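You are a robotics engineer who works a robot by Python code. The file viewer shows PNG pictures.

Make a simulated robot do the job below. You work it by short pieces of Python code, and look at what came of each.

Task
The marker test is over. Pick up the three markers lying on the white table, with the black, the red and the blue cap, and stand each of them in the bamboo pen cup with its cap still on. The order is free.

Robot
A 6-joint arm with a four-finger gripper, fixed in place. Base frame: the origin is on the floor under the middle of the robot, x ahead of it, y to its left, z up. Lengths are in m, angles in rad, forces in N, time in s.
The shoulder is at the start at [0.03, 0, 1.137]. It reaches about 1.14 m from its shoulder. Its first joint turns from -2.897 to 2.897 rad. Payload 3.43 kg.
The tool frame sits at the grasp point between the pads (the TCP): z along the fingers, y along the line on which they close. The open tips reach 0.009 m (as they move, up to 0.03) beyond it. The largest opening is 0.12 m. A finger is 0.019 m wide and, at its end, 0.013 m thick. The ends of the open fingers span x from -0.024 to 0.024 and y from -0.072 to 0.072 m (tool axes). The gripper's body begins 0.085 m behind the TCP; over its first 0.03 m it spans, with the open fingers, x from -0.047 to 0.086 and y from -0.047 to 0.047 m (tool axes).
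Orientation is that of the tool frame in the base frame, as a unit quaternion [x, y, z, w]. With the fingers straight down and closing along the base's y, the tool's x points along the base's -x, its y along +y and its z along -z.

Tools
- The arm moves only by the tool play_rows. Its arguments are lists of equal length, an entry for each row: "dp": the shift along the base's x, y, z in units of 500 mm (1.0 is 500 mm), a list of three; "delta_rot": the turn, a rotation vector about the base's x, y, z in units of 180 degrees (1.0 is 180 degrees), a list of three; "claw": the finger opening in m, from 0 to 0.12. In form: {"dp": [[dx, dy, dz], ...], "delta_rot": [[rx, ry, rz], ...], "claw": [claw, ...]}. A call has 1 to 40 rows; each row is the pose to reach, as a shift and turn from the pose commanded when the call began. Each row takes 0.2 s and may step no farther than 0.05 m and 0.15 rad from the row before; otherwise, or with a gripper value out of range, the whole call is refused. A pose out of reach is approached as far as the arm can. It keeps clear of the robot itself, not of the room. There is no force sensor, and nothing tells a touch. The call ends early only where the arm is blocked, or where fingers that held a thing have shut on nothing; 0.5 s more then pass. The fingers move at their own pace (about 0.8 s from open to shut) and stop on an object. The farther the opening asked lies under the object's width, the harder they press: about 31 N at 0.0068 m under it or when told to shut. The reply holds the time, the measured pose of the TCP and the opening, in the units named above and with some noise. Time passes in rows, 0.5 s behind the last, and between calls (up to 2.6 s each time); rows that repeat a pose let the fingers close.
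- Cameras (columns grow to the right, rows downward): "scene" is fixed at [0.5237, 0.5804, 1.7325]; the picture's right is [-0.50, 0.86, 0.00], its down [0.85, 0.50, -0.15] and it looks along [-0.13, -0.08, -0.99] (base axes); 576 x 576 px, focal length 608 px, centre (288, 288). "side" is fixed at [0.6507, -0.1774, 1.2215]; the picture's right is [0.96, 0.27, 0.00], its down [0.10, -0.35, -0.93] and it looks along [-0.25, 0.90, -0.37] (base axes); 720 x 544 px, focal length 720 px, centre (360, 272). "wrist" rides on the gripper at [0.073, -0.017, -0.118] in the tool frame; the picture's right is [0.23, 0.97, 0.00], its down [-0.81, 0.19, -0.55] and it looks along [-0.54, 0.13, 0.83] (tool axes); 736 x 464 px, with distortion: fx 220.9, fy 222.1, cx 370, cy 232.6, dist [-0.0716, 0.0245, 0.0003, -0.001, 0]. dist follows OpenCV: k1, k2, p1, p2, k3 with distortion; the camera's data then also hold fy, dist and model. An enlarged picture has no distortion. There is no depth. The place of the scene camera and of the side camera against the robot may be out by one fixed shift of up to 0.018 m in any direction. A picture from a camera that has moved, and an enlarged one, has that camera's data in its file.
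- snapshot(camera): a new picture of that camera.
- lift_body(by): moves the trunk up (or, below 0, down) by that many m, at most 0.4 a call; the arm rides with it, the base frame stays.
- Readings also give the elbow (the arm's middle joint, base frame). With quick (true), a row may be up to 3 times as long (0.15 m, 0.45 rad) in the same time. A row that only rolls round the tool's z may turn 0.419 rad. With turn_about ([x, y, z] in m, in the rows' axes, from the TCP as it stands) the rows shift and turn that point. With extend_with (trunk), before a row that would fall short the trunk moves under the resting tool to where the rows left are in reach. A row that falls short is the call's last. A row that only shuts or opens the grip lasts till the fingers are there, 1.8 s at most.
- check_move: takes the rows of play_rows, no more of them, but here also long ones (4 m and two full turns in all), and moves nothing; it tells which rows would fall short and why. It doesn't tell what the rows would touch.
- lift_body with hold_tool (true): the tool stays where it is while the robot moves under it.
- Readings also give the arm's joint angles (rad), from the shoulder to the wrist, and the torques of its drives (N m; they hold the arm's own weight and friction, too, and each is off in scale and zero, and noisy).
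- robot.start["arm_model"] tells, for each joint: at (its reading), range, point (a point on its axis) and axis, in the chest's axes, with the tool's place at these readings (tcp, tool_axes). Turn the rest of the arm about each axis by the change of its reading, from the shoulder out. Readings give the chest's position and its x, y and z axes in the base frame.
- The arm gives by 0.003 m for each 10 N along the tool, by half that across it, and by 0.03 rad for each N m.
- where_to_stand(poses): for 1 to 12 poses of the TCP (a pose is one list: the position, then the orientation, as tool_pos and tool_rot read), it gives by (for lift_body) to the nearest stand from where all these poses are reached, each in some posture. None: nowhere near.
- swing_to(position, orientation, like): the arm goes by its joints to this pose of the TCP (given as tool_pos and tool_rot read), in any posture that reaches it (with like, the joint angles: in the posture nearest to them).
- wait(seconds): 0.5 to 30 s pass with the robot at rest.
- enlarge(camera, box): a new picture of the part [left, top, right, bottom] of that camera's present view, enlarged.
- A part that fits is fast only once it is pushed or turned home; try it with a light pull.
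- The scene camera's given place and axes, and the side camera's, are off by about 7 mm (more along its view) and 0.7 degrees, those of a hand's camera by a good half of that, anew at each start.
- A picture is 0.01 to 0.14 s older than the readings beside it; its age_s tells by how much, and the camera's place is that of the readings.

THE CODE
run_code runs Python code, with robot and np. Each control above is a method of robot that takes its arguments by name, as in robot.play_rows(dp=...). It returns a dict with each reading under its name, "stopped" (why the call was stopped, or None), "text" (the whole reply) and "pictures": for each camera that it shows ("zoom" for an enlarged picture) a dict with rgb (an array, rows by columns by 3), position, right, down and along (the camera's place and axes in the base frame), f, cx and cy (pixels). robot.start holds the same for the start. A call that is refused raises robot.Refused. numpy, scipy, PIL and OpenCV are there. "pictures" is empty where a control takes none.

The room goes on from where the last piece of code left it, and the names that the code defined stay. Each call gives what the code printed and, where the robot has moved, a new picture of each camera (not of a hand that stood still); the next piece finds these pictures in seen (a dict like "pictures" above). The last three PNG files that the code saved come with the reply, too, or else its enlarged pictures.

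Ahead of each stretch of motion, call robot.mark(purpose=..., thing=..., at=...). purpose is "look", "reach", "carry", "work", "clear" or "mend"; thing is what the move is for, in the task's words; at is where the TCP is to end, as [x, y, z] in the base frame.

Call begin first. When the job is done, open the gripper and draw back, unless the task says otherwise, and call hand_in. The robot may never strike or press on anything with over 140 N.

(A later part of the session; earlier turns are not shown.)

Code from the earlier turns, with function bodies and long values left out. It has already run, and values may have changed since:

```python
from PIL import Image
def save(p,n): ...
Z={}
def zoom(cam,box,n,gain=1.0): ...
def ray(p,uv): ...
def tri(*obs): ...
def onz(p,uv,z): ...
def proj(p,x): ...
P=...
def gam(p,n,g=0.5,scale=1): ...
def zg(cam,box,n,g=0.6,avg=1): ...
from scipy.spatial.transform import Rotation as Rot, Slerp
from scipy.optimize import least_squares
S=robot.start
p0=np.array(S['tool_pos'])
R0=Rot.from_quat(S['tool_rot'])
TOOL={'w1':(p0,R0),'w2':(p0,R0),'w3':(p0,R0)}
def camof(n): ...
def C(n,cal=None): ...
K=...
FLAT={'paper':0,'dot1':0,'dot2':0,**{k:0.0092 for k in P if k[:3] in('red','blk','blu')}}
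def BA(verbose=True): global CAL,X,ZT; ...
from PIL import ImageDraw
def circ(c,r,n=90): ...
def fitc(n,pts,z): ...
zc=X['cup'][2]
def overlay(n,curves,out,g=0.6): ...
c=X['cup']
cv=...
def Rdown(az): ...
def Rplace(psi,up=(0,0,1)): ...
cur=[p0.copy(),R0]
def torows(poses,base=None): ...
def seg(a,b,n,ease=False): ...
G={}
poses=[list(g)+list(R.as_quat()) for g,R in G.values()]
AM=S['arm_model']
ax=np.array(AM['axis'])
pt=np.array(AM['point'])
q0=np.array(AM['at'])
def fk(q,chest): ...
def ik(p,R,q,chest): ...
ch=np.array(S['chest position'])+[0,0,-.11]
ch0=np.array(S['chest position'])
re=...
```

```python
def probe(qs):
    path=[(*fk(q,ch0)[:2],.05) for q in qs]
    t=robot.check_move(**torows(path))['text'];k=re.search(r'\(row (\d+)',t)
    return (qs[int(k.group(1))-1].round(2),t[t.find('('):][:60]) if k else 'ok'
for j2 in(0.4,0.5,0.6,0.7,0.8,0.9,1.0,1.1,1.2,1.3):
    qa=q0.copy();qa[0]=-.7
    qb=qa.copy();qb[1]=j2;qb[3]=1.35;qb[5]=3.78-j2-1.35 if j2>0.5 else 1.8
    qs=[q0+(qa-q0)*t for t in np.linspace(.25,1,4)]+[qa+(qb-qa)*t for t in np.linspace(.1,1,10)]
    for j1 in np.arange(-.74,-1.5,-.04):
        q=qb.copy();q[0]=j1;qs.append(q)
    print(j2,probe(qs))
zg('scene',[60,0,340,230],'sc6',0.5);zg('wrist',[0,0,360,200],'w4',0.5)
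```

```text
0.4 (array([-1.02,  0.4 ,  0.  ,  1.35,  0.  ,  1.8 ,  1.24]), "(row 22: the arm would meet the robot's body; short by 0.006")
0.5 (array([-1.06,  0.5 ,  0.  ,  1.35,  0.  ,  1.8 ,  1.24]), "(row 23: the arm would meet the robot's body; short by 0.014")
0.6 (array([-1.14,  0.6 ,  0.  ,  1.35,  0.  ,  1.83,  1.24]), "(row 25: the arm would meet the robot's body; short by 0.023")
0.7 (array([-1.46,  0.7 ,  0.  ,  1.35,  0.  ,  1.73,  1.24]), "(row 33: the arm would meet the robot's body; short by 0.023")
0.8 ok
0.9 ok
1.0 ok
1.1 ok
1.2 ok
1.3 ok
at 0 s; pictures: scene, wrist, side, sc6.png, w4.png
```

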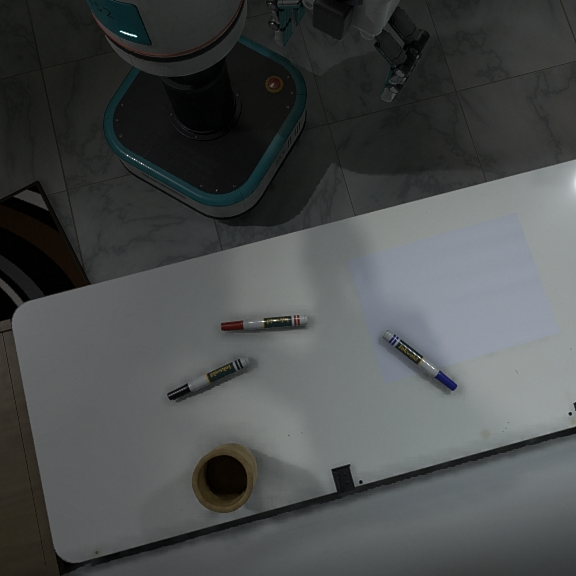

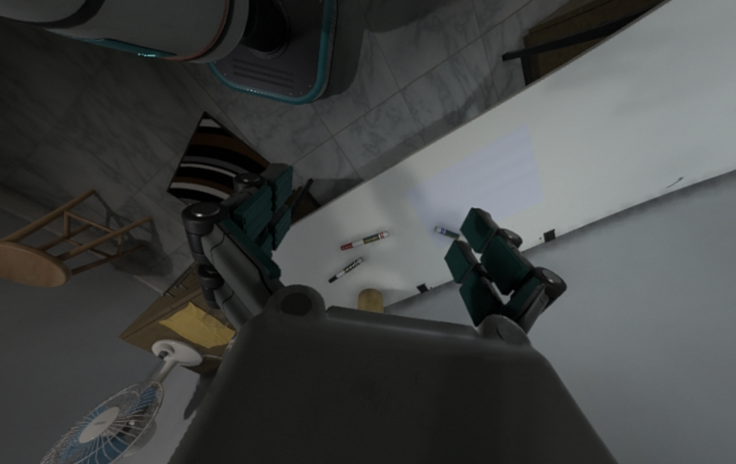

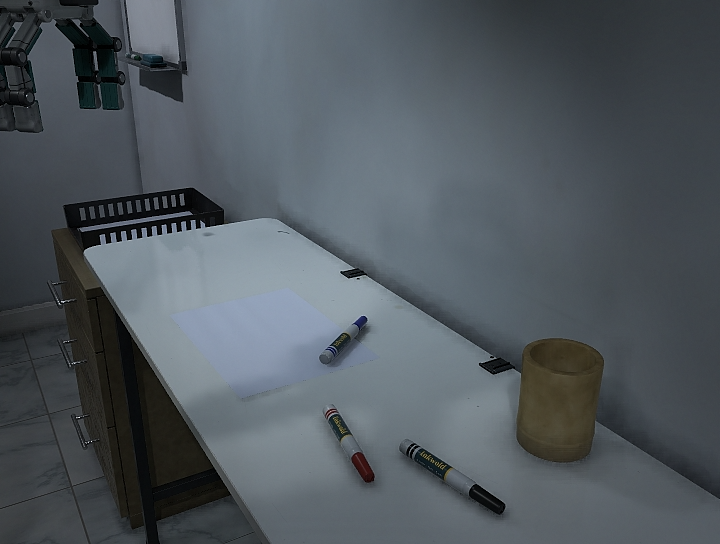

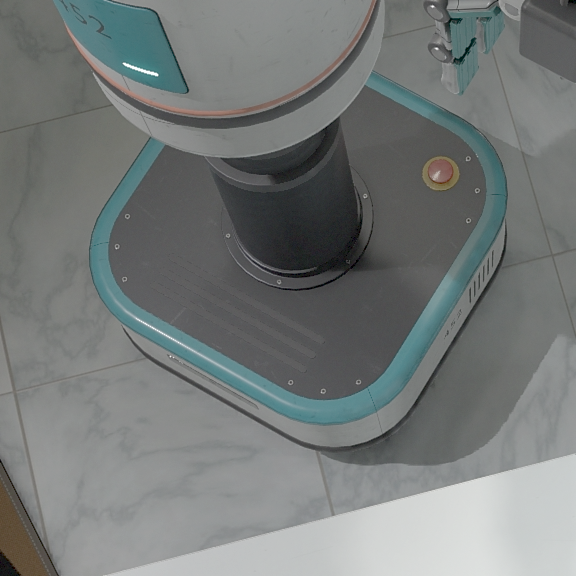

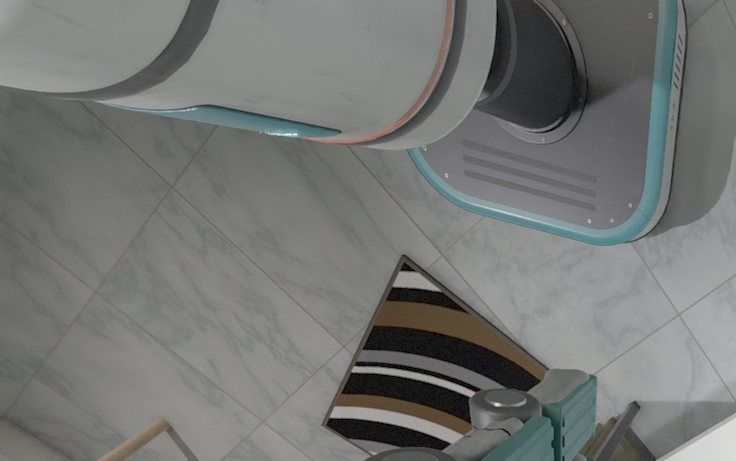

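```python
from math import comb
def bez(pts):
    pts=np.array(pts);n=len(pts)-1
    return lambda t:sum(comb(n,i)*(1-t)**(n-i)*t**i*pts[i] for i in range(n+1))
def ramp(t,a,b):
    s=np.clip((t-a)/(b-a),0,1);return s*s*(3-2*s)
def rsl(Ra,Rb):
    v=(Rb*Ra.inv()).as_rotvec();return lambda s:Rot.from_rotvec(v*s)*Ra
def timed(f,vmax=.04,wmax=.13,acc=2,dec=3):
    ts=np.linspace(0,1,401);ps=[f(t) for t in ts]
    vm=vmax if callable(vmax) else (lambda t:vmax)
    ds=[max(np.linalg.norm(b[0]-a[0])/vm(t),(b[1]*a[1].inv()).magnitude()/wmax,1e-9) for a,b,t in zip(ps,ps[1:],ts)]
    s=np.r_[0,np.cumsum(ds)];n=1
    while True:
        w=np.array([min(1,(i+1)/(acc+1),(n-i)/(dec+1)) for i in range(n)])
        if w.sum()>=s[-1]:break
        n+=1
    return [f(t) for t in np.interp(np.cumsum(w)/w.sum()*s[-1],s,ts)]
LAST=None
def play(path):
    global LAST
    rows=torows(path);t=robot.check_move(**rows)['text']
    if 'every row' not in t: raise Exception(t)
    LAST=robot.play_rows(**rows);print(len(path),'rows',LAST['text'])
    if LAST['stopped']: raise Exception(LAST['stopped'])
    cur[0]=path[-1][0].copy();cur[1]=path[-1][1];return LAST
def meas(): return np.array(LAST['tool_pos']),Rot.from_quat(LAST['tool_rot'])
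g,Rg=G['red'];h=g+[0,0,.04]
robot.mark(purpose='reach',thing='marker with the red cap',at=g.tolist())
LAST=robot.lift_body(by=-0.1);print(LAST['text'])
cur[0]=cur[0]+[0,0,-.1]
a=cur[0].copy();B=bez([a,[.31,.41,.985],h+[-.01,-.015,.11],h]);rr=rsl(cur[1],Rg)
path=timed(lambda t:(B(t),rr(ramp(t,0,.85)),.12+(.045-.12)*ramp(t,.1,.7)))
play(path);print(cur[0],cur[1].as_quat())
```

```text
clock: 1.8
tool_pos: [0.1809, 0.4418, 1.0059]
tool_rot: [0.0, 1.0, -0.001, -0.001]
opening: 0.1196
joint angles: [-1.241, 0.087, 0.0, 2.121, 0.002, 1.571, 1.241]
joint torques: [-0.69, -16.33, 0.57, -16.35, 0.14, 0.04, 0.04]
elbow: [0.0408, 0.0351, 1.4517]
trunk travel left (down, up): [-0.024, 0.516]
chest position: [0.0013, 0.003, 1.0363]
chest axes: [[1.0, 0.0, -0.0009], [0.0, 1.0, -0.0022], [0.0009, 0.0022, 1.0]]
13 rows clock: 5.3
tool_pos: [0.426, 0.5283, 0.8041]
tool_rot: [0.458, 0.889, 0.001, 0.001]
opening: 0.0448
joint angles: [-0.929, 0.784, 0.0, 2.395, 0.0, 1.566, 1.88]
joint torques: [-0.28, -31.66, 0.53, -14.09, 0.15, -0.01, -0.04]
elbow: [0.205, 0.2343, 1.3312]
joints allow a turn about the tool's z of: [1.047, -4.887]
trunk travel left (down, up): [-0.024, 0.516]
chest position: [0.0021, 0.004, 1.0373]
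chest axes: [[1.0, 0.0, -0.0023], [0.0, 1.0, -0.0032], [0.0023, 0.0032, 1.0]]
[0.4259 0.5292 0.8012] [ 0.4605  0.8877 -0.     -0.    ]
at 5 s; pictures: scene, wrist, side
```

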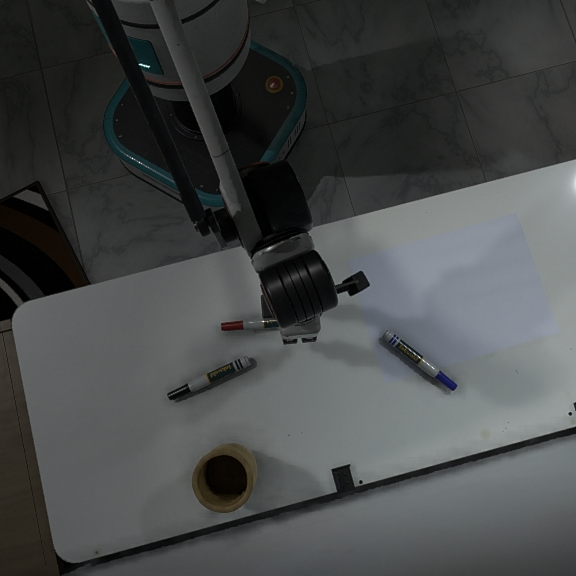

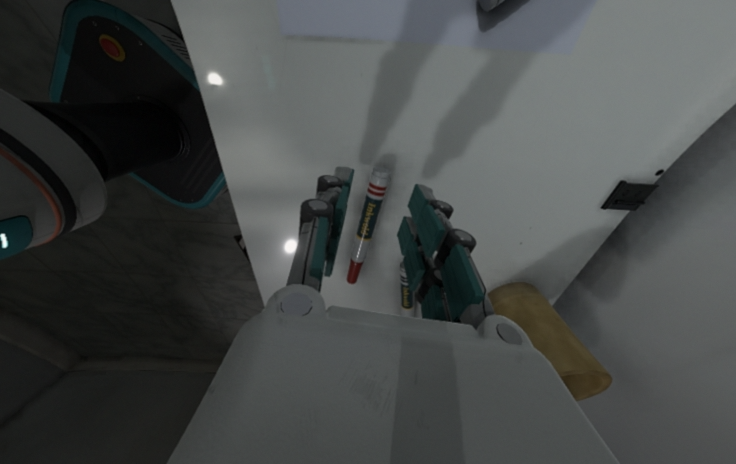

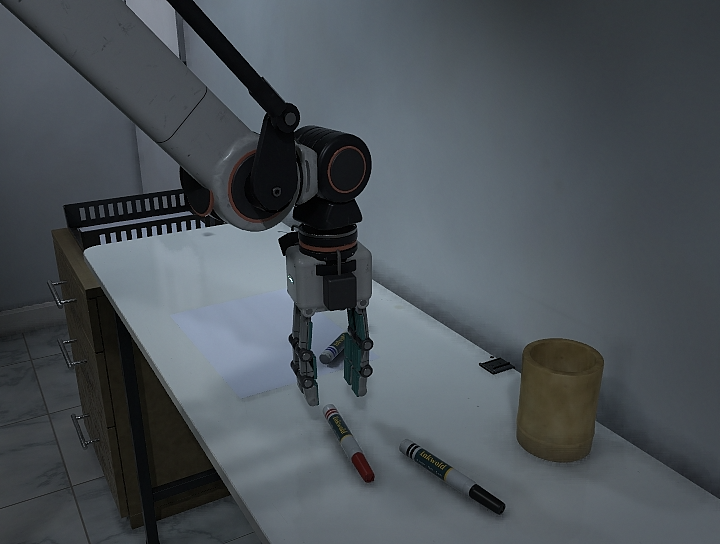

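```python
def readpose(n=6):
    ps=[];qs=[]
    for i in range(n):
        r=robot.snapshot(camera='wrist')
        if 'tool_pos' not in r: return meas()
        ps.append(r['tool_pos']);qs.append(r['tool_rot'])
    return np.mean(ps,0),Rot.from_quat(qs).mean()
p1,R1=readpose();print(p1,R1.as_quat())
zg('side',[270,330,430,450],'sd5',0.6,2)
zg('wrist',[290,150,470,300],'w5',0.6,2);TOOL['w5']=(p1,R1)
zg('wrist',[440,20,700,290],'w6',0.6,3);TOOL['w6']=(p1,R1)
for n in('sd5','w5'):
    for x in(.024,-.024):
        for y in(-.0224,.0224): print(n,x,y,proj(C(n),p1+R1.apply([x,y,.03])))
for k in X: print(k,proj(C('w5'),X[k]),proj(C('w6'),X[k]))
```

```text
[0.426  0.5283 0.8041] [0.458 0.889 0.001 0.001]
sd5 0.024 -0.0224 [170.3311 243.3961]
sd5 0.024 0.0224 [329.1026 213.0574]
sd5 -0.024 -0.0224 [224.3261 334.0754]
sd5 -0.024 0.0224 [390.1147 300.6526]
w5 0.024 -0.0224 [295.9209  58.8449]
w5 0.024 0.0224 [478.3487 102.1377]
w5 -0.024 -0.0224 [260.3537 230.1861]
w5 -0.024 0.0224 [418.5543 262.2325]
red_cap [280.6347 398.7381] [  2.3305 441.0322]
red_end [375.3127  62.0831] [ 53.4092 259.407 ]
blk_cap [452.9488 561.6562] [ 95.2938 528.9264]
blk_end [449.1575 348.1131] [ 93.2484 413.72  ]
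blu_cap [ 1778.6229 -1340.7722] [ 810.4941 -497.4325]
blu_end [ 710.3104 -504.3305] [234.1402 -46.1727]
paper [ 985.4998 -319.6206] [382.6047  53.4781]
cup [953.0941 753.8861] [365.1218 632.6343]
dot1 [810.034  286.8029] [287.941  380.6432]
dot2 [841.5658 239.2255] [304.9524 354.9752]
at 5 s; pictures: sd5.png, w5.png, w6.png
```

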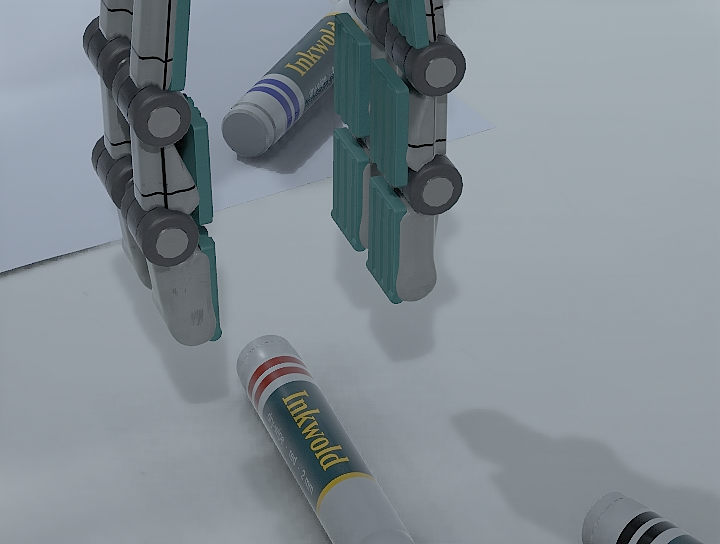

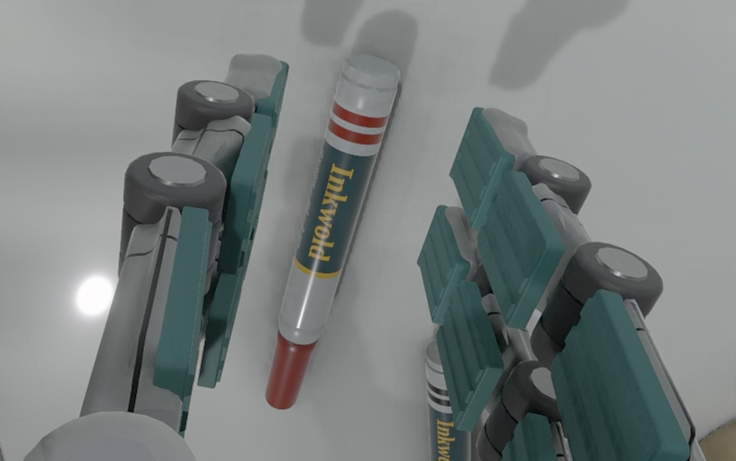

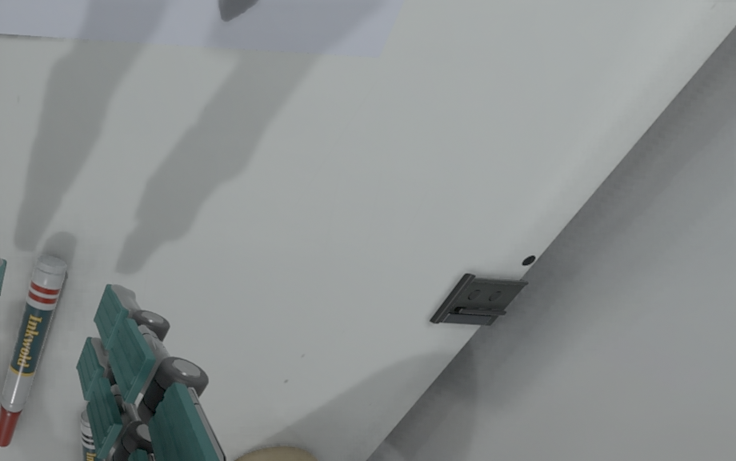

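```python
P['red_end'].append(('w5',(372,69)));P['red_cap'].append(('w5',(280,401)));P['blk_end'].append(('w5',(445,355)))
P['paper'].append(('w6',(382,57)));P['dot1'].append(('w6',(286,381)));P['dot2'].append(('w6',(303,355)))
P['screw']=[('w6',(529,260)),('w1',(674,334)),('sd3',(113,117))];FLAT['screw']=0.0005
K+=[('sd5',(221,338),p1+R1.apply([-.024,-.0235,.03])),('sd5',(394,304),p1+R1.apply([-.024,.0235,.03])),('sd5',(332,216),p1+R1.apply([.024,.0235,.03])),
('w5',(289,62),p1+R1.apply([.024,-.0235,.03])),('w5',(475,107),p1+R1.apply([.024,.0235,.03])),('w5',(417,260),p1+R1.apply([-.024,.0235,.03]))]
BA()
for k in('red_end','red_cap'):print(k,R1.inv().apply(X[k]-p1))
for n,uv,x in K[-6:]: print(n,uv,proj(C(n),x))
t,e=tri((C('sd5'),(394,304)),(C('w5'),(417,260)));print(R1.inv().apply(t-p1),e,t[2]-ZT)
t,e=tri((C('sd5'),(332,216)),(C('w5'),(475,107)));print(R1.inv().apply(t-p1),e,t[2]-ZT)
```

```text
cost 22.860121528475855 143 max 2.259809259206335 ZT 0.7296247079333836 0.0007262707980605291
{'scene': array([-0.002 , -0.003 , -0.0138, -0.0125,  0.0028, -0.0009]), 'side': array([-0.0003,  0.0026, -0.0053, -0.0026,  0.0019, -0.007 ]), 'wrist': array([ 0.0019, -0.0061, -0.0068,  0.0008, -0.0045,  0.0001])}
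red_cap [0.4974 0.4268 0.7386] [0.0007 0.0007 0.0008]
red_end [0.4168 0.5415 0.7391] [0.0006 0.0006 0.0008]
blk_cap [0.6352 0.4127 0.7389] [0.0008 0.0009 0.0009]
blk_end [0.5202 0.493  0.7386] [0.0007 0.0007 0.0008]
blu_cap [0.3938 0.7992 0.739 ] [0.001  0.0012 0.0009]
blu_end [0.3734 0.6613 0.7387] [0.0008 0.0009 0.0009]
paper [0.4429 0.7007 0.7298] [0.0008 0.0008 0.0009]
cup [0.6831 0.5564 0.8401] [0.0009 0.0012 0.0011]
dot1 [0.5905 0.6084 0.7297] [0.0008 0.0008 0.0008]
dot2 [0.5767 0.6244 0.7296] [0.0008 0.0008 0.0008]
screw [0.5951 0.7412 0.73  ] [0.0011 0.0011 0.0009]
red_end [ 0.0161 -0.      0.065 ]
red_cap [-0.124  -0.0009  0.0656]
sd5 (221, 338) [221.0472 337.5289]
sd5 (394, 304) [395.1928 302.3948]
sd5 (332, 216) [333.7605 214.7288]
w5 (289, 62) [289.8198  59.503 ]
w5 (475, 107) [480.3444 104.061 ]
w5 (417, 260) [421.0551 263.0355]
[-0.0239  0.0228  0.0307] [0.0005, 0.0005] 0.04386777947952658
[0.023  0.0226 0.0298] [0.0001, 0.0001] 0.04472082262024302
at 5 s; pictures: none, as the robot has not moved
```

```python
def camR(p): return Rot.from_matrix(np.c_[p['right'],p['down'],p['along']])
w0=S['pictures']['wrist'];off=R0.inv().apply(w0['position']-p0);Rtc=R0.inv()*camR(w0);print(off,Rtc.as_matrix())
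def nowpose(n=5):
    ps=[];qs=[]
    for i in range(n):
        w=robot.snapshot(camera='wrist')['pictures']['wrist'];R=camR(w)*Rtc.inv();ps.append(w['position']-R.apply(off));qs.append(R.as_quat())
    return np.mean(ps,0),Rot.from_quat(qs).mean()
for i in range(3):
    a,b=nowpose(1);print(a,b.as_quat())
print(robot.snapshot(camera='wrist')['text'])
```

```text
[ 0.0726 -0.0169 -0.1178] [[ 0.2313 -0.81   -0.5388]
 [ 0.9729  0.1922  0.1287]
 [-0.0007 -0.554   0.8325]]
[0.4253 0.5273 0.8039] [ 0.4584  0.8888  0.0008 -0.0009]
[0.4253 0.5273 0.8039] [ 0.4584  0.8888  0.0008 -0.0009]
[0.4253 0.5273 0.8039] [ 0.4584  0.8888  0.0008 -0.0009]
taken
at 5 s; pictures: none, as the robot has not moved
```

```python
cur[0]=p1.copy()
def grasp_pose(m,s=0.015):
    d=X[m+'_cap']-X[m+'_end'];d[2]=0;d/=np.linalg.norm(d);g=X[m+'_end']+d*s;g[2]=ZT+.0326;return g,Rdown(np.arctan2(d[1],d[0]))
g,Rg=grasp_pose('red')
robot.mark(purpose='reach',thing='marker with the red cap',at=g.tolist())
B=bez([cur[0].copy(),g]);rr=rsl(cur[1],Rg)
path=timed(lambda t:(B(t),rr(t),.045-.009*t),vmax=.02,acc=1,dec=2)+[(g,Rg,.013)]
play(path);print(g)
p2,R2=meas();zg('side',[270,370,430,490],'sd6',0.6);zg('wrist',[290,150,470,330],'w7',0.6);TOOL['w7']=(p2,R2)
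```

```text
5 rows clock: 7.5
tool_pos: [0.4239, 0.5298, 0.7613]
tool_rot: [0.462, 0.887, -0.003, -0.001]
opening: 0.0171
joint angles: [-0.93, 0.864, 0.0, 2.466, 0.0, 1.571, 1.892]
joint torques: [-0.91, -31.85, 0.57, -13.0, 0.21, 0.08, -0.02]
elbow: [0.2196, 0.2515, 1.3085]
joints allow a turn about the tool's z of: [1.047, -4.887]
trunk travel left (down, up): [-0.024, 0.516]
chest position: [0.0022, 0.004, 1.0373]
chest axes: [[1.0, 0.0, -0.0023], [0.0, 1.0, -0.0032], [0.0023, 0.0032, 1.0]]
[0.4254 0.5292 0.7622]
at 8 s; pictures: scene, wrist, side, sd6.png, w7.png
```

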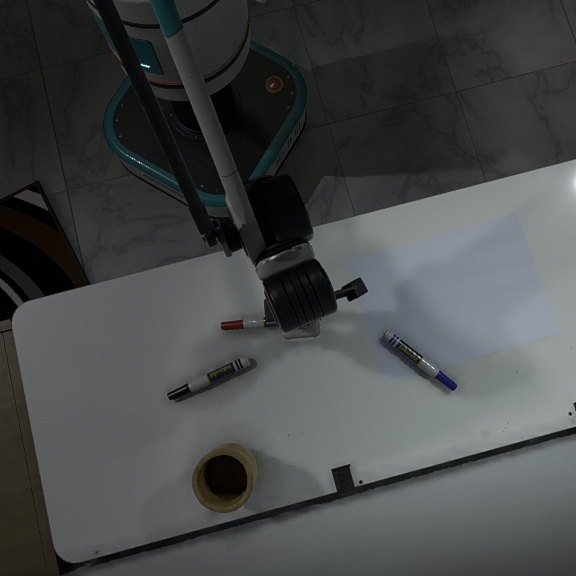

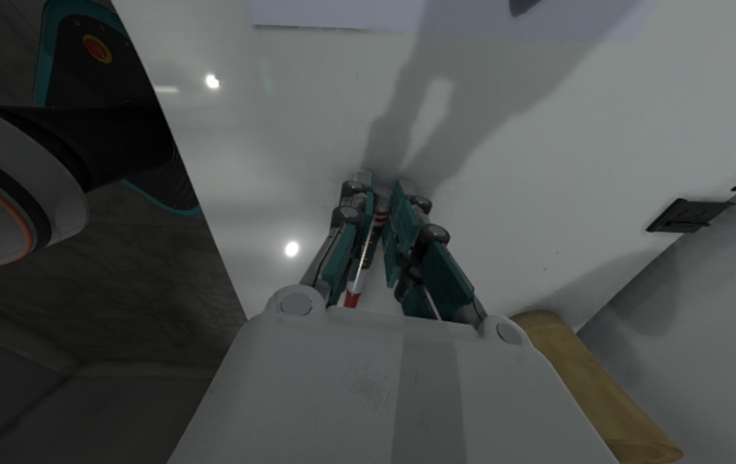

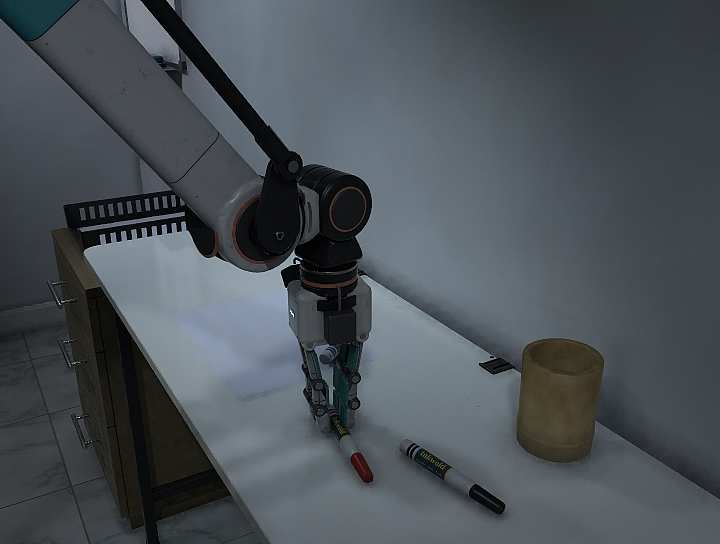

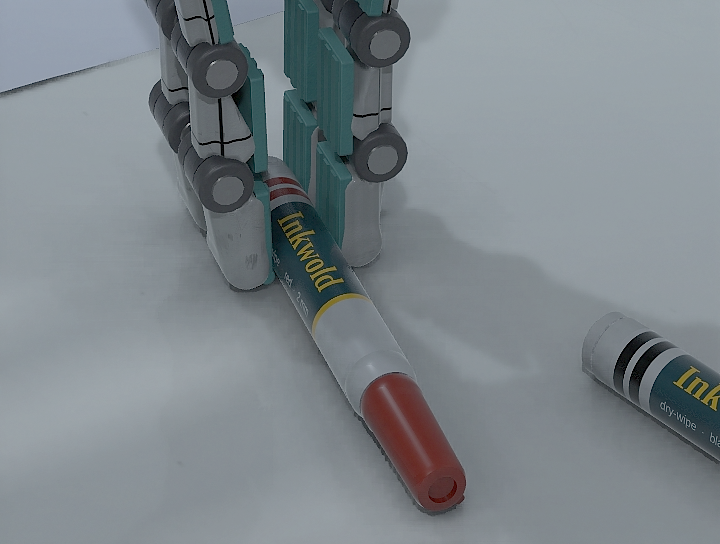

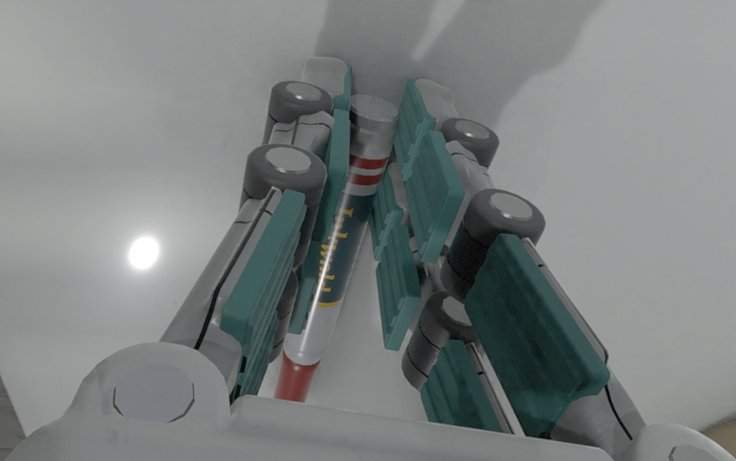

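```python
c=X['cup'].copy();ZF=c[2]-.102
def u(deg): return np.array([np.cos(np.radians(deg)),np.sin(np.radians(deg)),0])
capT=R2.inv().apply(X['red_cap']-p2);endT=R2.inv().apply(X['red_end']-p2);capT[1]=endT[1]=0;print(capT,endT)
FING=np.array([[-.025,y,z] for y in(-.03,-.02,-.01,.01,.02,.03) for z in np.arange(-.05,.0301,.005)])
def place_pose(psi,bot,top,capT,clear=.004):
    up=top-bot+[0,0,.097];R=Rplace(np.radians(psi),up);up/=np.linalg.norm(up)
    for d in np.arange(.11,.05,-.0005):
        p=c+top-up*d-R.apply(capT);f=p+R.apply(FING);m=np.linalg.norm(f[:,:2]-c[:2],axis=1)<.046
        if f[m,2].min()>=c[2]+clear:break
    print('tilt',np.degrees(np.arccos(up[2])),'cap end',p+R.apply(capT)-[c[0],c[1],ZF]);return p,R
def report(path,capT):
    for p,R,g in path:
        e=p+R.apply(capT);print(p.round(3),'cap',e.round(3),'r',round(float(np.linalg.norm(e[:2]-c[:2])),3),round(g,3))
pp,Rp=place_pose(100,.007*u(100),.0228*u(87),capT)
pre=pp.copy();pre[2]+=c[2]+.018-(pp+Rp.apply(capT))[2]
a=cur[0].copy();B=bez([a,a+[0,0,.2],pre+(a-pre)*[.3,.3,0]+[0,0,.035],pre]);rr=rsl(cur[1],Rp)
path=timed(lambda t:(B(t),rr(ramp(t,.06,1)),.013),vmax=.035,wmax=.135)
report(path,capT)
print(robot.check_move(**torows(path+[(pp,Rp,.013)]))['text'])
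```

```text
[-0.1265  0.      0.0228] [0.0137 0.     0.0222]
tilt 9.399173196632242 cap end [-0.0011  0.0074  0.0083]
[0.426 0.529 0.774] cap [0.498 0.426 0.751] r 0.226 0.013
[0.427 0.529 0.796] cap [0.5   0.426 0.773] r 0.225 0.013
[0.433 0.53  0.829] cap [0.505 0.427 0.804] r 0.22 0.013
[0.444 0.531 0.862] cap [0.513 0.428 0.829] r 0.213 0.013
[0.459 0.533 0.892] cap [0.524 0.432 0.848] r 0.202 0.013
[0.477 0.536 0.918] cap [0.536 0.438 0.859] r 0.189 0.013
[0.495 0.538 0.937] cap [0.548 0.445 0.865] r 0.175 0.013
[0.513 0.54  0.953] cap [0.559 0.455 0.868] r 0.161 0.013
[0.532 0.542 0.965] cap [0.57  0.466 0.869] r 0.145 0.013
[0.551 0.545 0.975] cap [0.581 0.479 0.869] r 0.128 0.013
[0.571 0.547 0.983] cap [0.593 0.493 0.869] r 0.11 0.013
[0.592 0.55  0.99 ] cap [0.606 0.509 0.869] r 0.091 0.013
[0.614 0.553 0.994] cap [0.621 0.525 0.869] r 0.069 0.013
[0.641 0.556 0.996] cap [0.64  0.543 0.868] r 0.045 0.013
[0.665 0.559 0.994] cap [0.66  0.556 0.865] r 0.023 0.013
[0.681 0.561 0.989] cap [0.674 0.562 0.861] r 0.011 0.013
[0.689 0.562 0.986] cap [0.682 0.564 0.858] r 0.008 0.013
every row is in reach
at 8 s; pictures: scene, wrist, side
```

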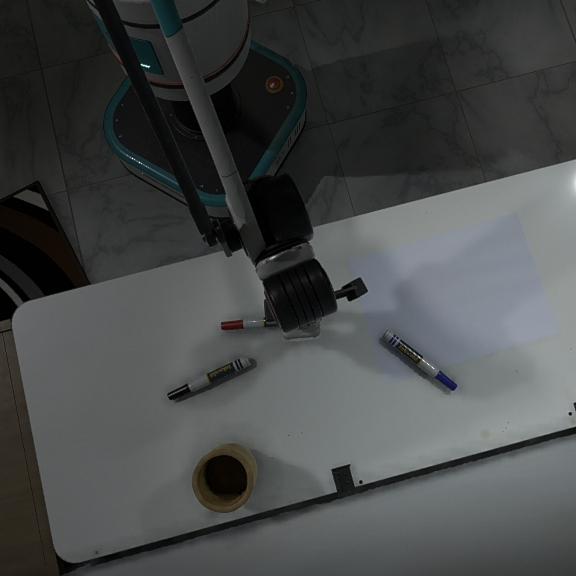

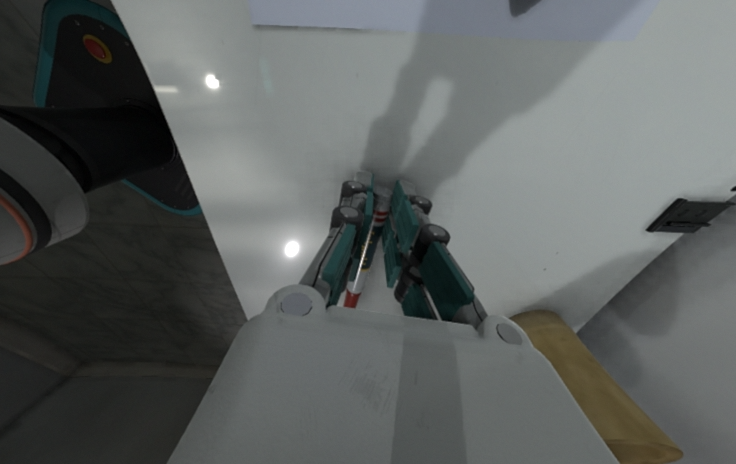

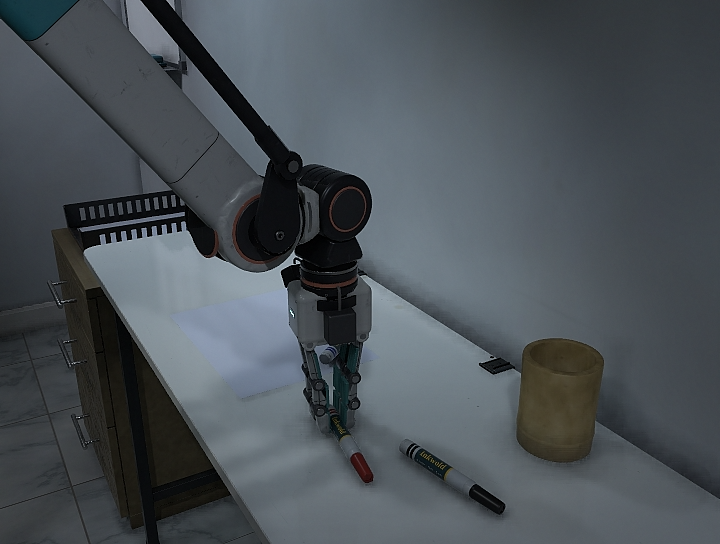

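```python
robot.mark(purpose='carry',thing='marker with the red cap',at=pp.tolist())
play(path);print(pre,Rp.as_quat())
p3,R3=meas()
zg('side',[440,170,720,470],'sd7');zg('scene',[130,420,290,576],'sc7');zg('wrist',[290,150,470,330],'w8');TOOL['w8']=(p3,R3)
def show(names,p,R,extra=[]):
    ml=[p+R.apply(capT+(endT-capT)*t) for t in np.linspace(0,1,15)]
    for n in names: overlay(n,[(ml,'yellow'),(circ(c,.0348,40),'lime')]+extra,n)
show(['sd7','sc7','w8'],p3,R3)
```

```text
17 rows clock: 11.4
tool_pos: [0.6899, 0.5615, 0.986]
tool_rot: [0.502, 0.572, 0.403, -0.508]
opening: 0.0171
joint angles: [-0.433, 1.031, 0.0, 2.189, 1.407, 1.321, 1.658]
joint torques: [-0.47, -38.87, 0.53, -16.48, 2.26, -0.05, -0.02]
elbow: [0.3541, 0.1493, 1.2526]
joints allow a turn about the tool's z of: [1.222, -4.538]
trunk travel left (down, up): [-0.024, 0.516]
chest position: [0.0039, 0.0025, 1.0363]
chest axes: [[1.0, -0.0001, -0.0039], [0.0, 1.0, -0.0025], [0.0039, 0.0025, 1.0]]
[0.6892 0.5621 0.9864] [ 0.5014  0.5708  0.4024 -0.5107]
at 11 s; pictures: scene, wrist, side, sd7.png, sc7.png, w8.png
```

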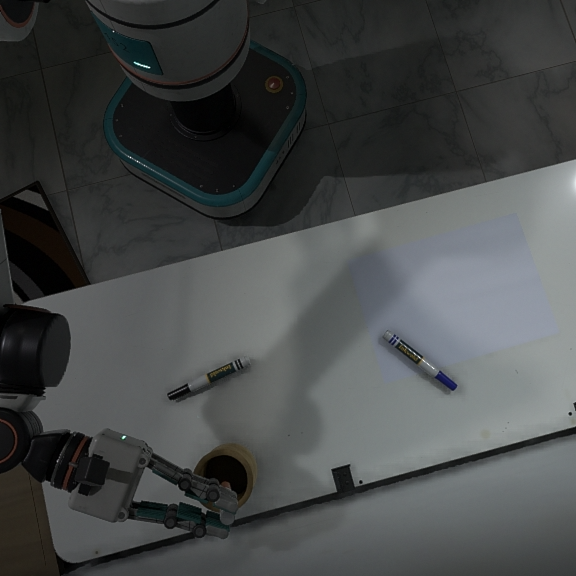

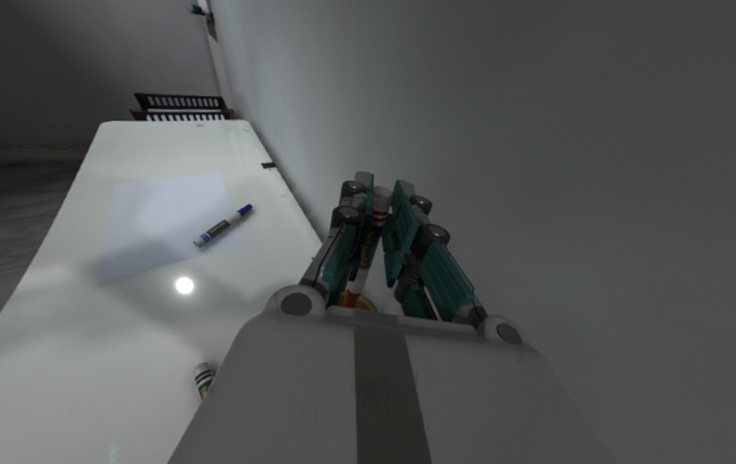

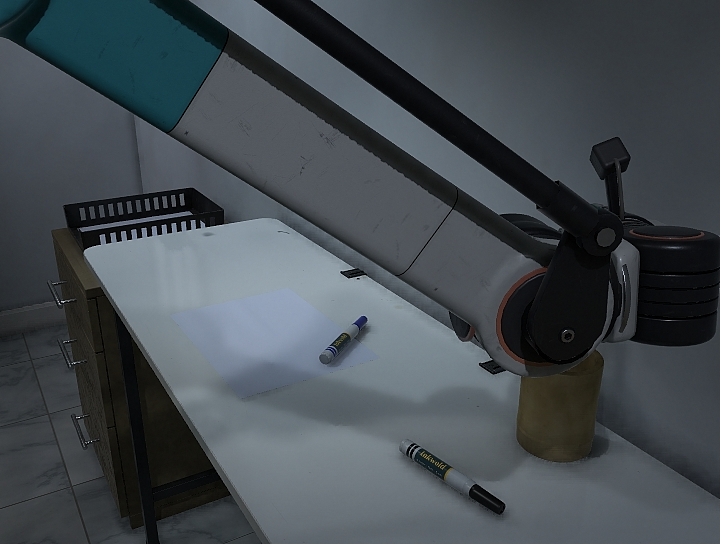

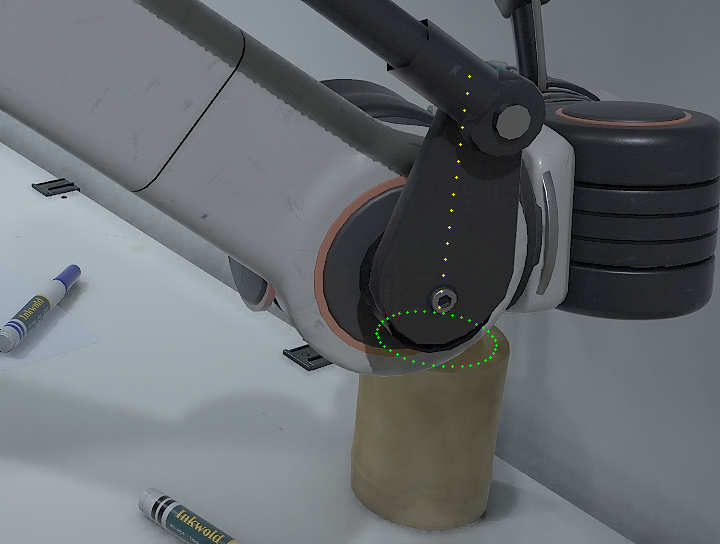

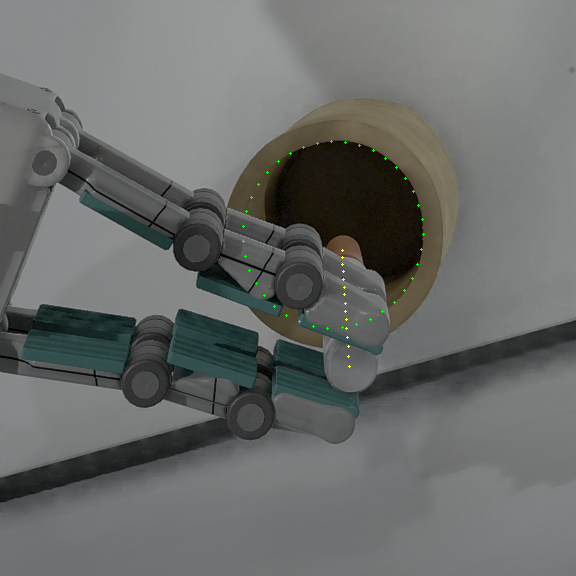

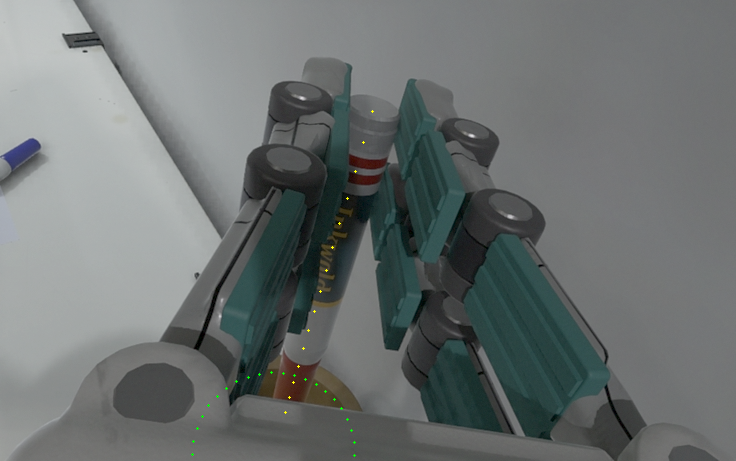

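```python
B=bez([cur[0].copy(),pp]);path=timed(lambda t:(B(t),Rp,.013),vmax=.025,acc=1,dec=3)
play(path);print(pp)
p4,R4=meas()
zg('scene',[160,420,280,540],'sc8');zg('wrist',[290,150,470,330],'w9');TOOL['w9']=(p4,R4)
show(['sc8','w9'],p4,R4)
```

```text
7 rows clock: 13.2
tool_pos: [0.6891, 0.5616, 0.8775]
tool_rot: [0.5, 0.568, 0.406, -0.512]
opening: 0.0171
joint angles: [-0.435, 1.223, 0.0, 2.325, 1.422, 1.319, 1.656]
joint torques: [0.59, -32.4, 0.52, -9.94, -2.06, 0.51, 0.0]
elbow: [0.3827, 0.1653, 1.177]
joints allow a turn about the tool's z of: [1.222, -4.538]
trunk travel left (down, up): [-0.024, 0.516]
chest position: [0.0022, 0.0015, 1.0358]
chest axes: [[1.0, 0.0001, -0.0025], [-0.0001, 1.0, -0.0015], [0.0025, 0.0015, 1.0]]
[0.6892 0.5621 0.8747]
at 13 s; pictures: scene, wrist, side, sc8.png, w9.png
```

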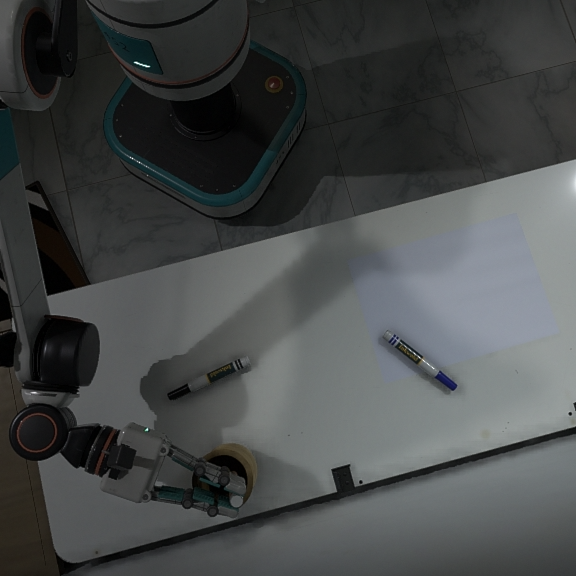

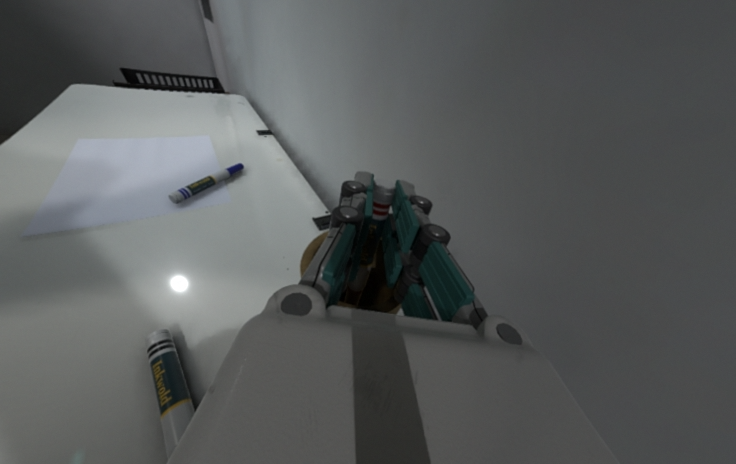

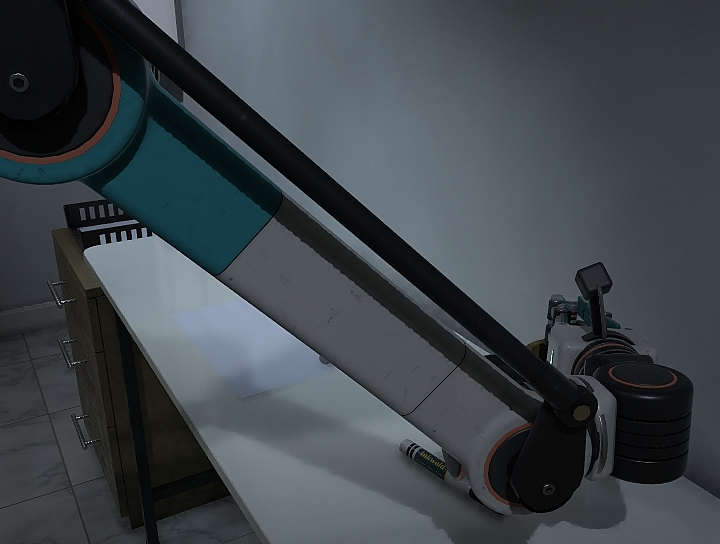

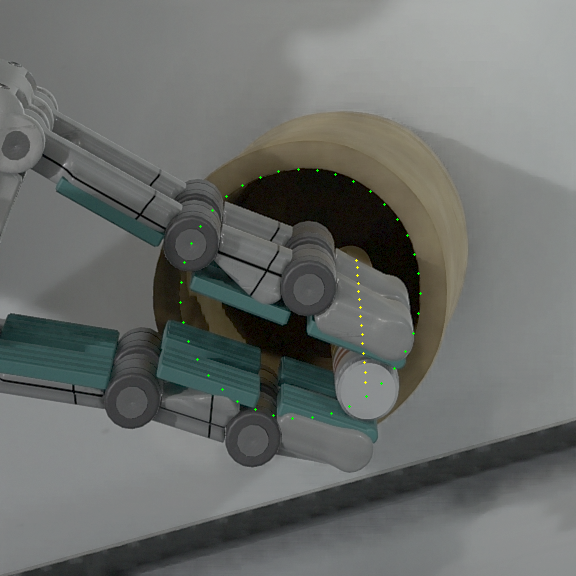

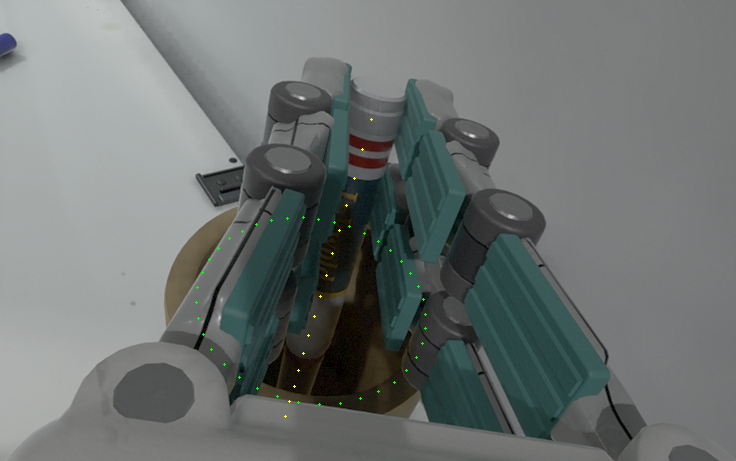

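```python
ZF=0.754
HAND=np.array([[x,y,z] for x in(-.027,0,.027) for y in(-.04,-.025,.025,.04) for z in np.arange(-.08,.0301,.01)]+[[x,y,z] for x in(-.047,0,.047,.086) for y in(-.047,0,.047) for z in(-.085,-.11,-.14)])
def cupclear(path):
    out=[]
    for p,R,g in path:
        f=p+R.apply(HAND);dr=np.maximum(np.linalg.norm(f[:,:2]-c[:2],axis=1)-.043,0);dz=np.maximum(f[:,2]-c[2],0)
        out.append(round(float(np.hypot(dr,dz).min()),3))
    return out
g,Rg=grasp_pose('blk',.021);g[2]=ZT+.033
a=cur[0]+[0,0,.003];Ra=cur[1]
rel=[(a,Ra,.034)]
back=-Ra.apply([0,0,1])
B=bez([a,a+back*.075+[0,0,.025],g+[0.02,-.005,.15],g+[0,0,.11],g]);rr=rsl(Ra,Rg)
path=timed(lambda t:(B(t),rr(ramp(t,.06,.88)),.034+.008*ramp(t,.3,.45)),vmax=lambda t:.02 if t>.85 else .03,wmax=.14)
for (p,R,gg),k in zip(path,cupclear(path)):print(p.round(3),round((R*Rg.inv()).magnitude(),2),k)
assert min(cupclear(path)[1:])>.008
robot.mark(purpose='clear',thing='marker with the red cap',at=a.tolist())
play(rel)
zg('scene',[160,420,280,540],'sc9');zg('wrist',[290,150,470,330],'w10')
None
```

```text
[0.69  0.554 0.882] 1.6 0.009
[0.686 0.537 0.89 ] 1.6 0.016
[0.671 0.517 0.898] 1.48 0.023
[0.656 0.507 0.9  ] 1.35 0.025
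[0.642 0.5   0.901] 1.22 0.024
[0.629 0.495 0.9  ] 1.09 0.024
[0.617 0.491 0.898] 0.96 0.023
[0.605 0.488 0.895] 0.82 0.026
[0.594 0.486 0.891] 0.69 0.031
[0.583 0.484 0.885] 0.56 0.038
[0.573 0.482 0.878] 0.43 0.045
[0.563 0.481 0.869] 0.29 0.052
[0.554 0.481 0.856] 0.16 0.06
[0.544 0.481 0.833] 0.04 0.068
[0.54  0.481 0.81 ] 0.0 0.071
[0.538 0.481 0.791] 0.0 0.069
[0.538 0.481 0.777] 0.0 0.063
[0.537 0.481 0.767] 0.0 0.061
[0.537 0.481 0.763] 0.0 0.06
1 rows clock: 14.0
tool_pos: [0.6893, 0.5617, 0.8768]
tool_rot: [0.502, 0.57, 0.403, -0.51]
opening: 0.0336
joint angles: [-0.435, 1.215, 0.0, 2.328, 1.414, 1.319, 1.66]
joint torques: [-0.68, -39.73, 0.38, -15.7, 2.25, 0.04, 0.03]
elbow: [0.3835, 0.1617, 1.1825]
joints allow a turn about the tool's z of: [1.222, -4.538]
trunk travel left (down, up): [-0.024, 0.516]
chest position: [0.0031, 0.0027, 1.0362]
chest axes: [[1.0, -0.0001, -0.0039], [0.0001, 1.0, -0.0025], [0.0039, 0.0025, 1.0]]
at 14 s; pictures: scene, wrist, side, sc9.png, w10.png
```

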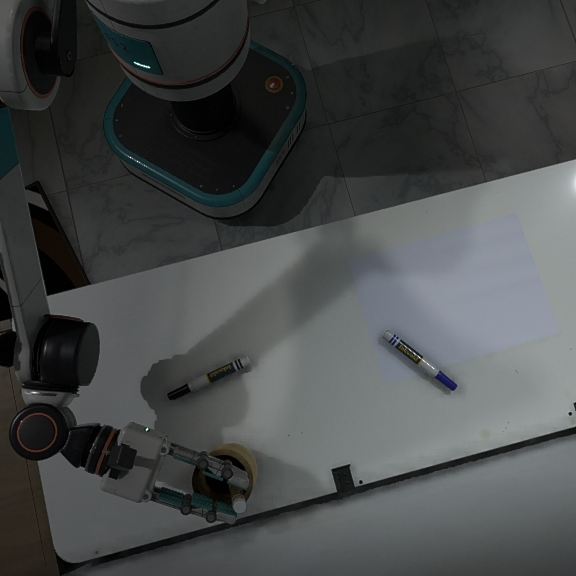

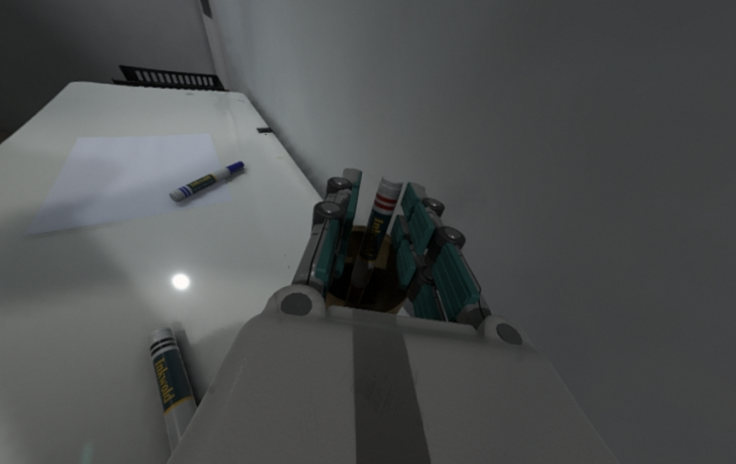

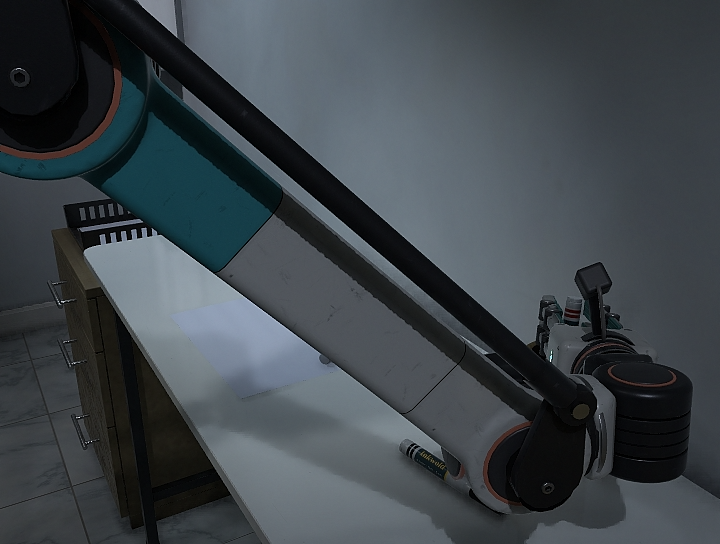

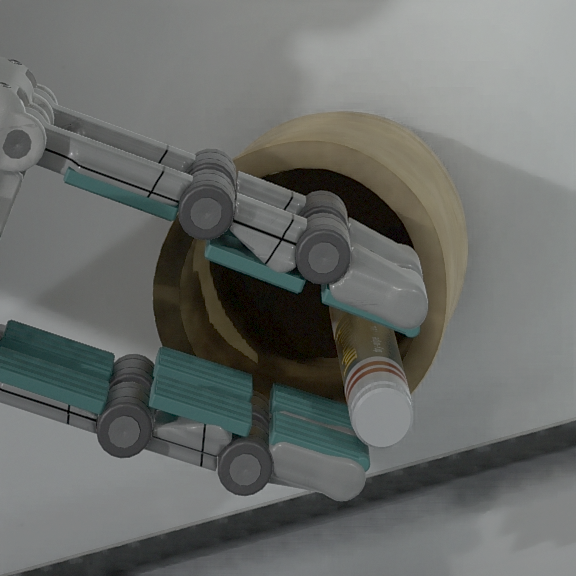

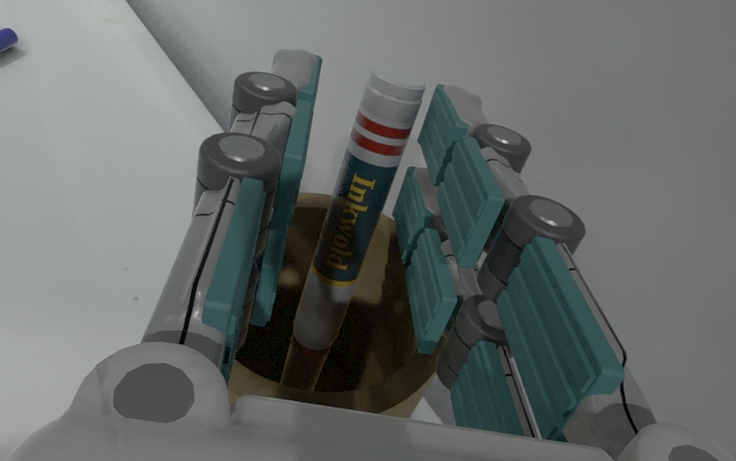

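```python
robot.mark(purpose='reach',thing='marker with the black cap',at=g.tolist())
play(path+[(g,Rg,.013)]);print(g)
p5,R5=meas()
zg('side',[350,390,530,525],'sd8');zg('side',[480,270,660,470],'sd9');zg('scene',[170,425,280,535],'sc10',.4,3);zg('wrist',[290,150,470,330],'w11');TOOL['w11']=(p5,R5)
capT=R5.inv().apply(X['blk_cap']-p5);endT=R5.inv().apply(X['blk_end']-p5);print(capT,endT);capT[1]=endT[1]=0
show(['w11'],p5,R5)
```

```text
20 rows clock: 19.6
tool_pos: [0.5374, 0.4809, 0.7616]
tool_rot: [0.3, 0.954, 0.0, 0.001]
opening: 0.0172
joint angles: [-0.759, 0.923, 0.0, 2.388, 0.0, 1.566, 1.368]
joint torques: [0.11, -34.89, 0.37, -14.4, 0.2, 0.18, -0.06]
elbow: [0.2699, 0.2285, 1.2835]
joints allow a turn about the tool's z of: [1.571, -4.363]
trunk travel left (down, up): [-0.024, 0.516]
chest position: [0.004, 0.0023, 1.0364]
chest axes: [[1.0, 0.0, -0.0029], [0.0, 1.0, -0.0031], [0.0029, 0.0031, 1.0]]
[0.5374 0.4809 0.7626]
[-0.1192  0.      0.0229] [0.021 0.    0.023]
at 20 s; pictures: scene, wrist, side, sd9.png, sc10.png, w11.png
```

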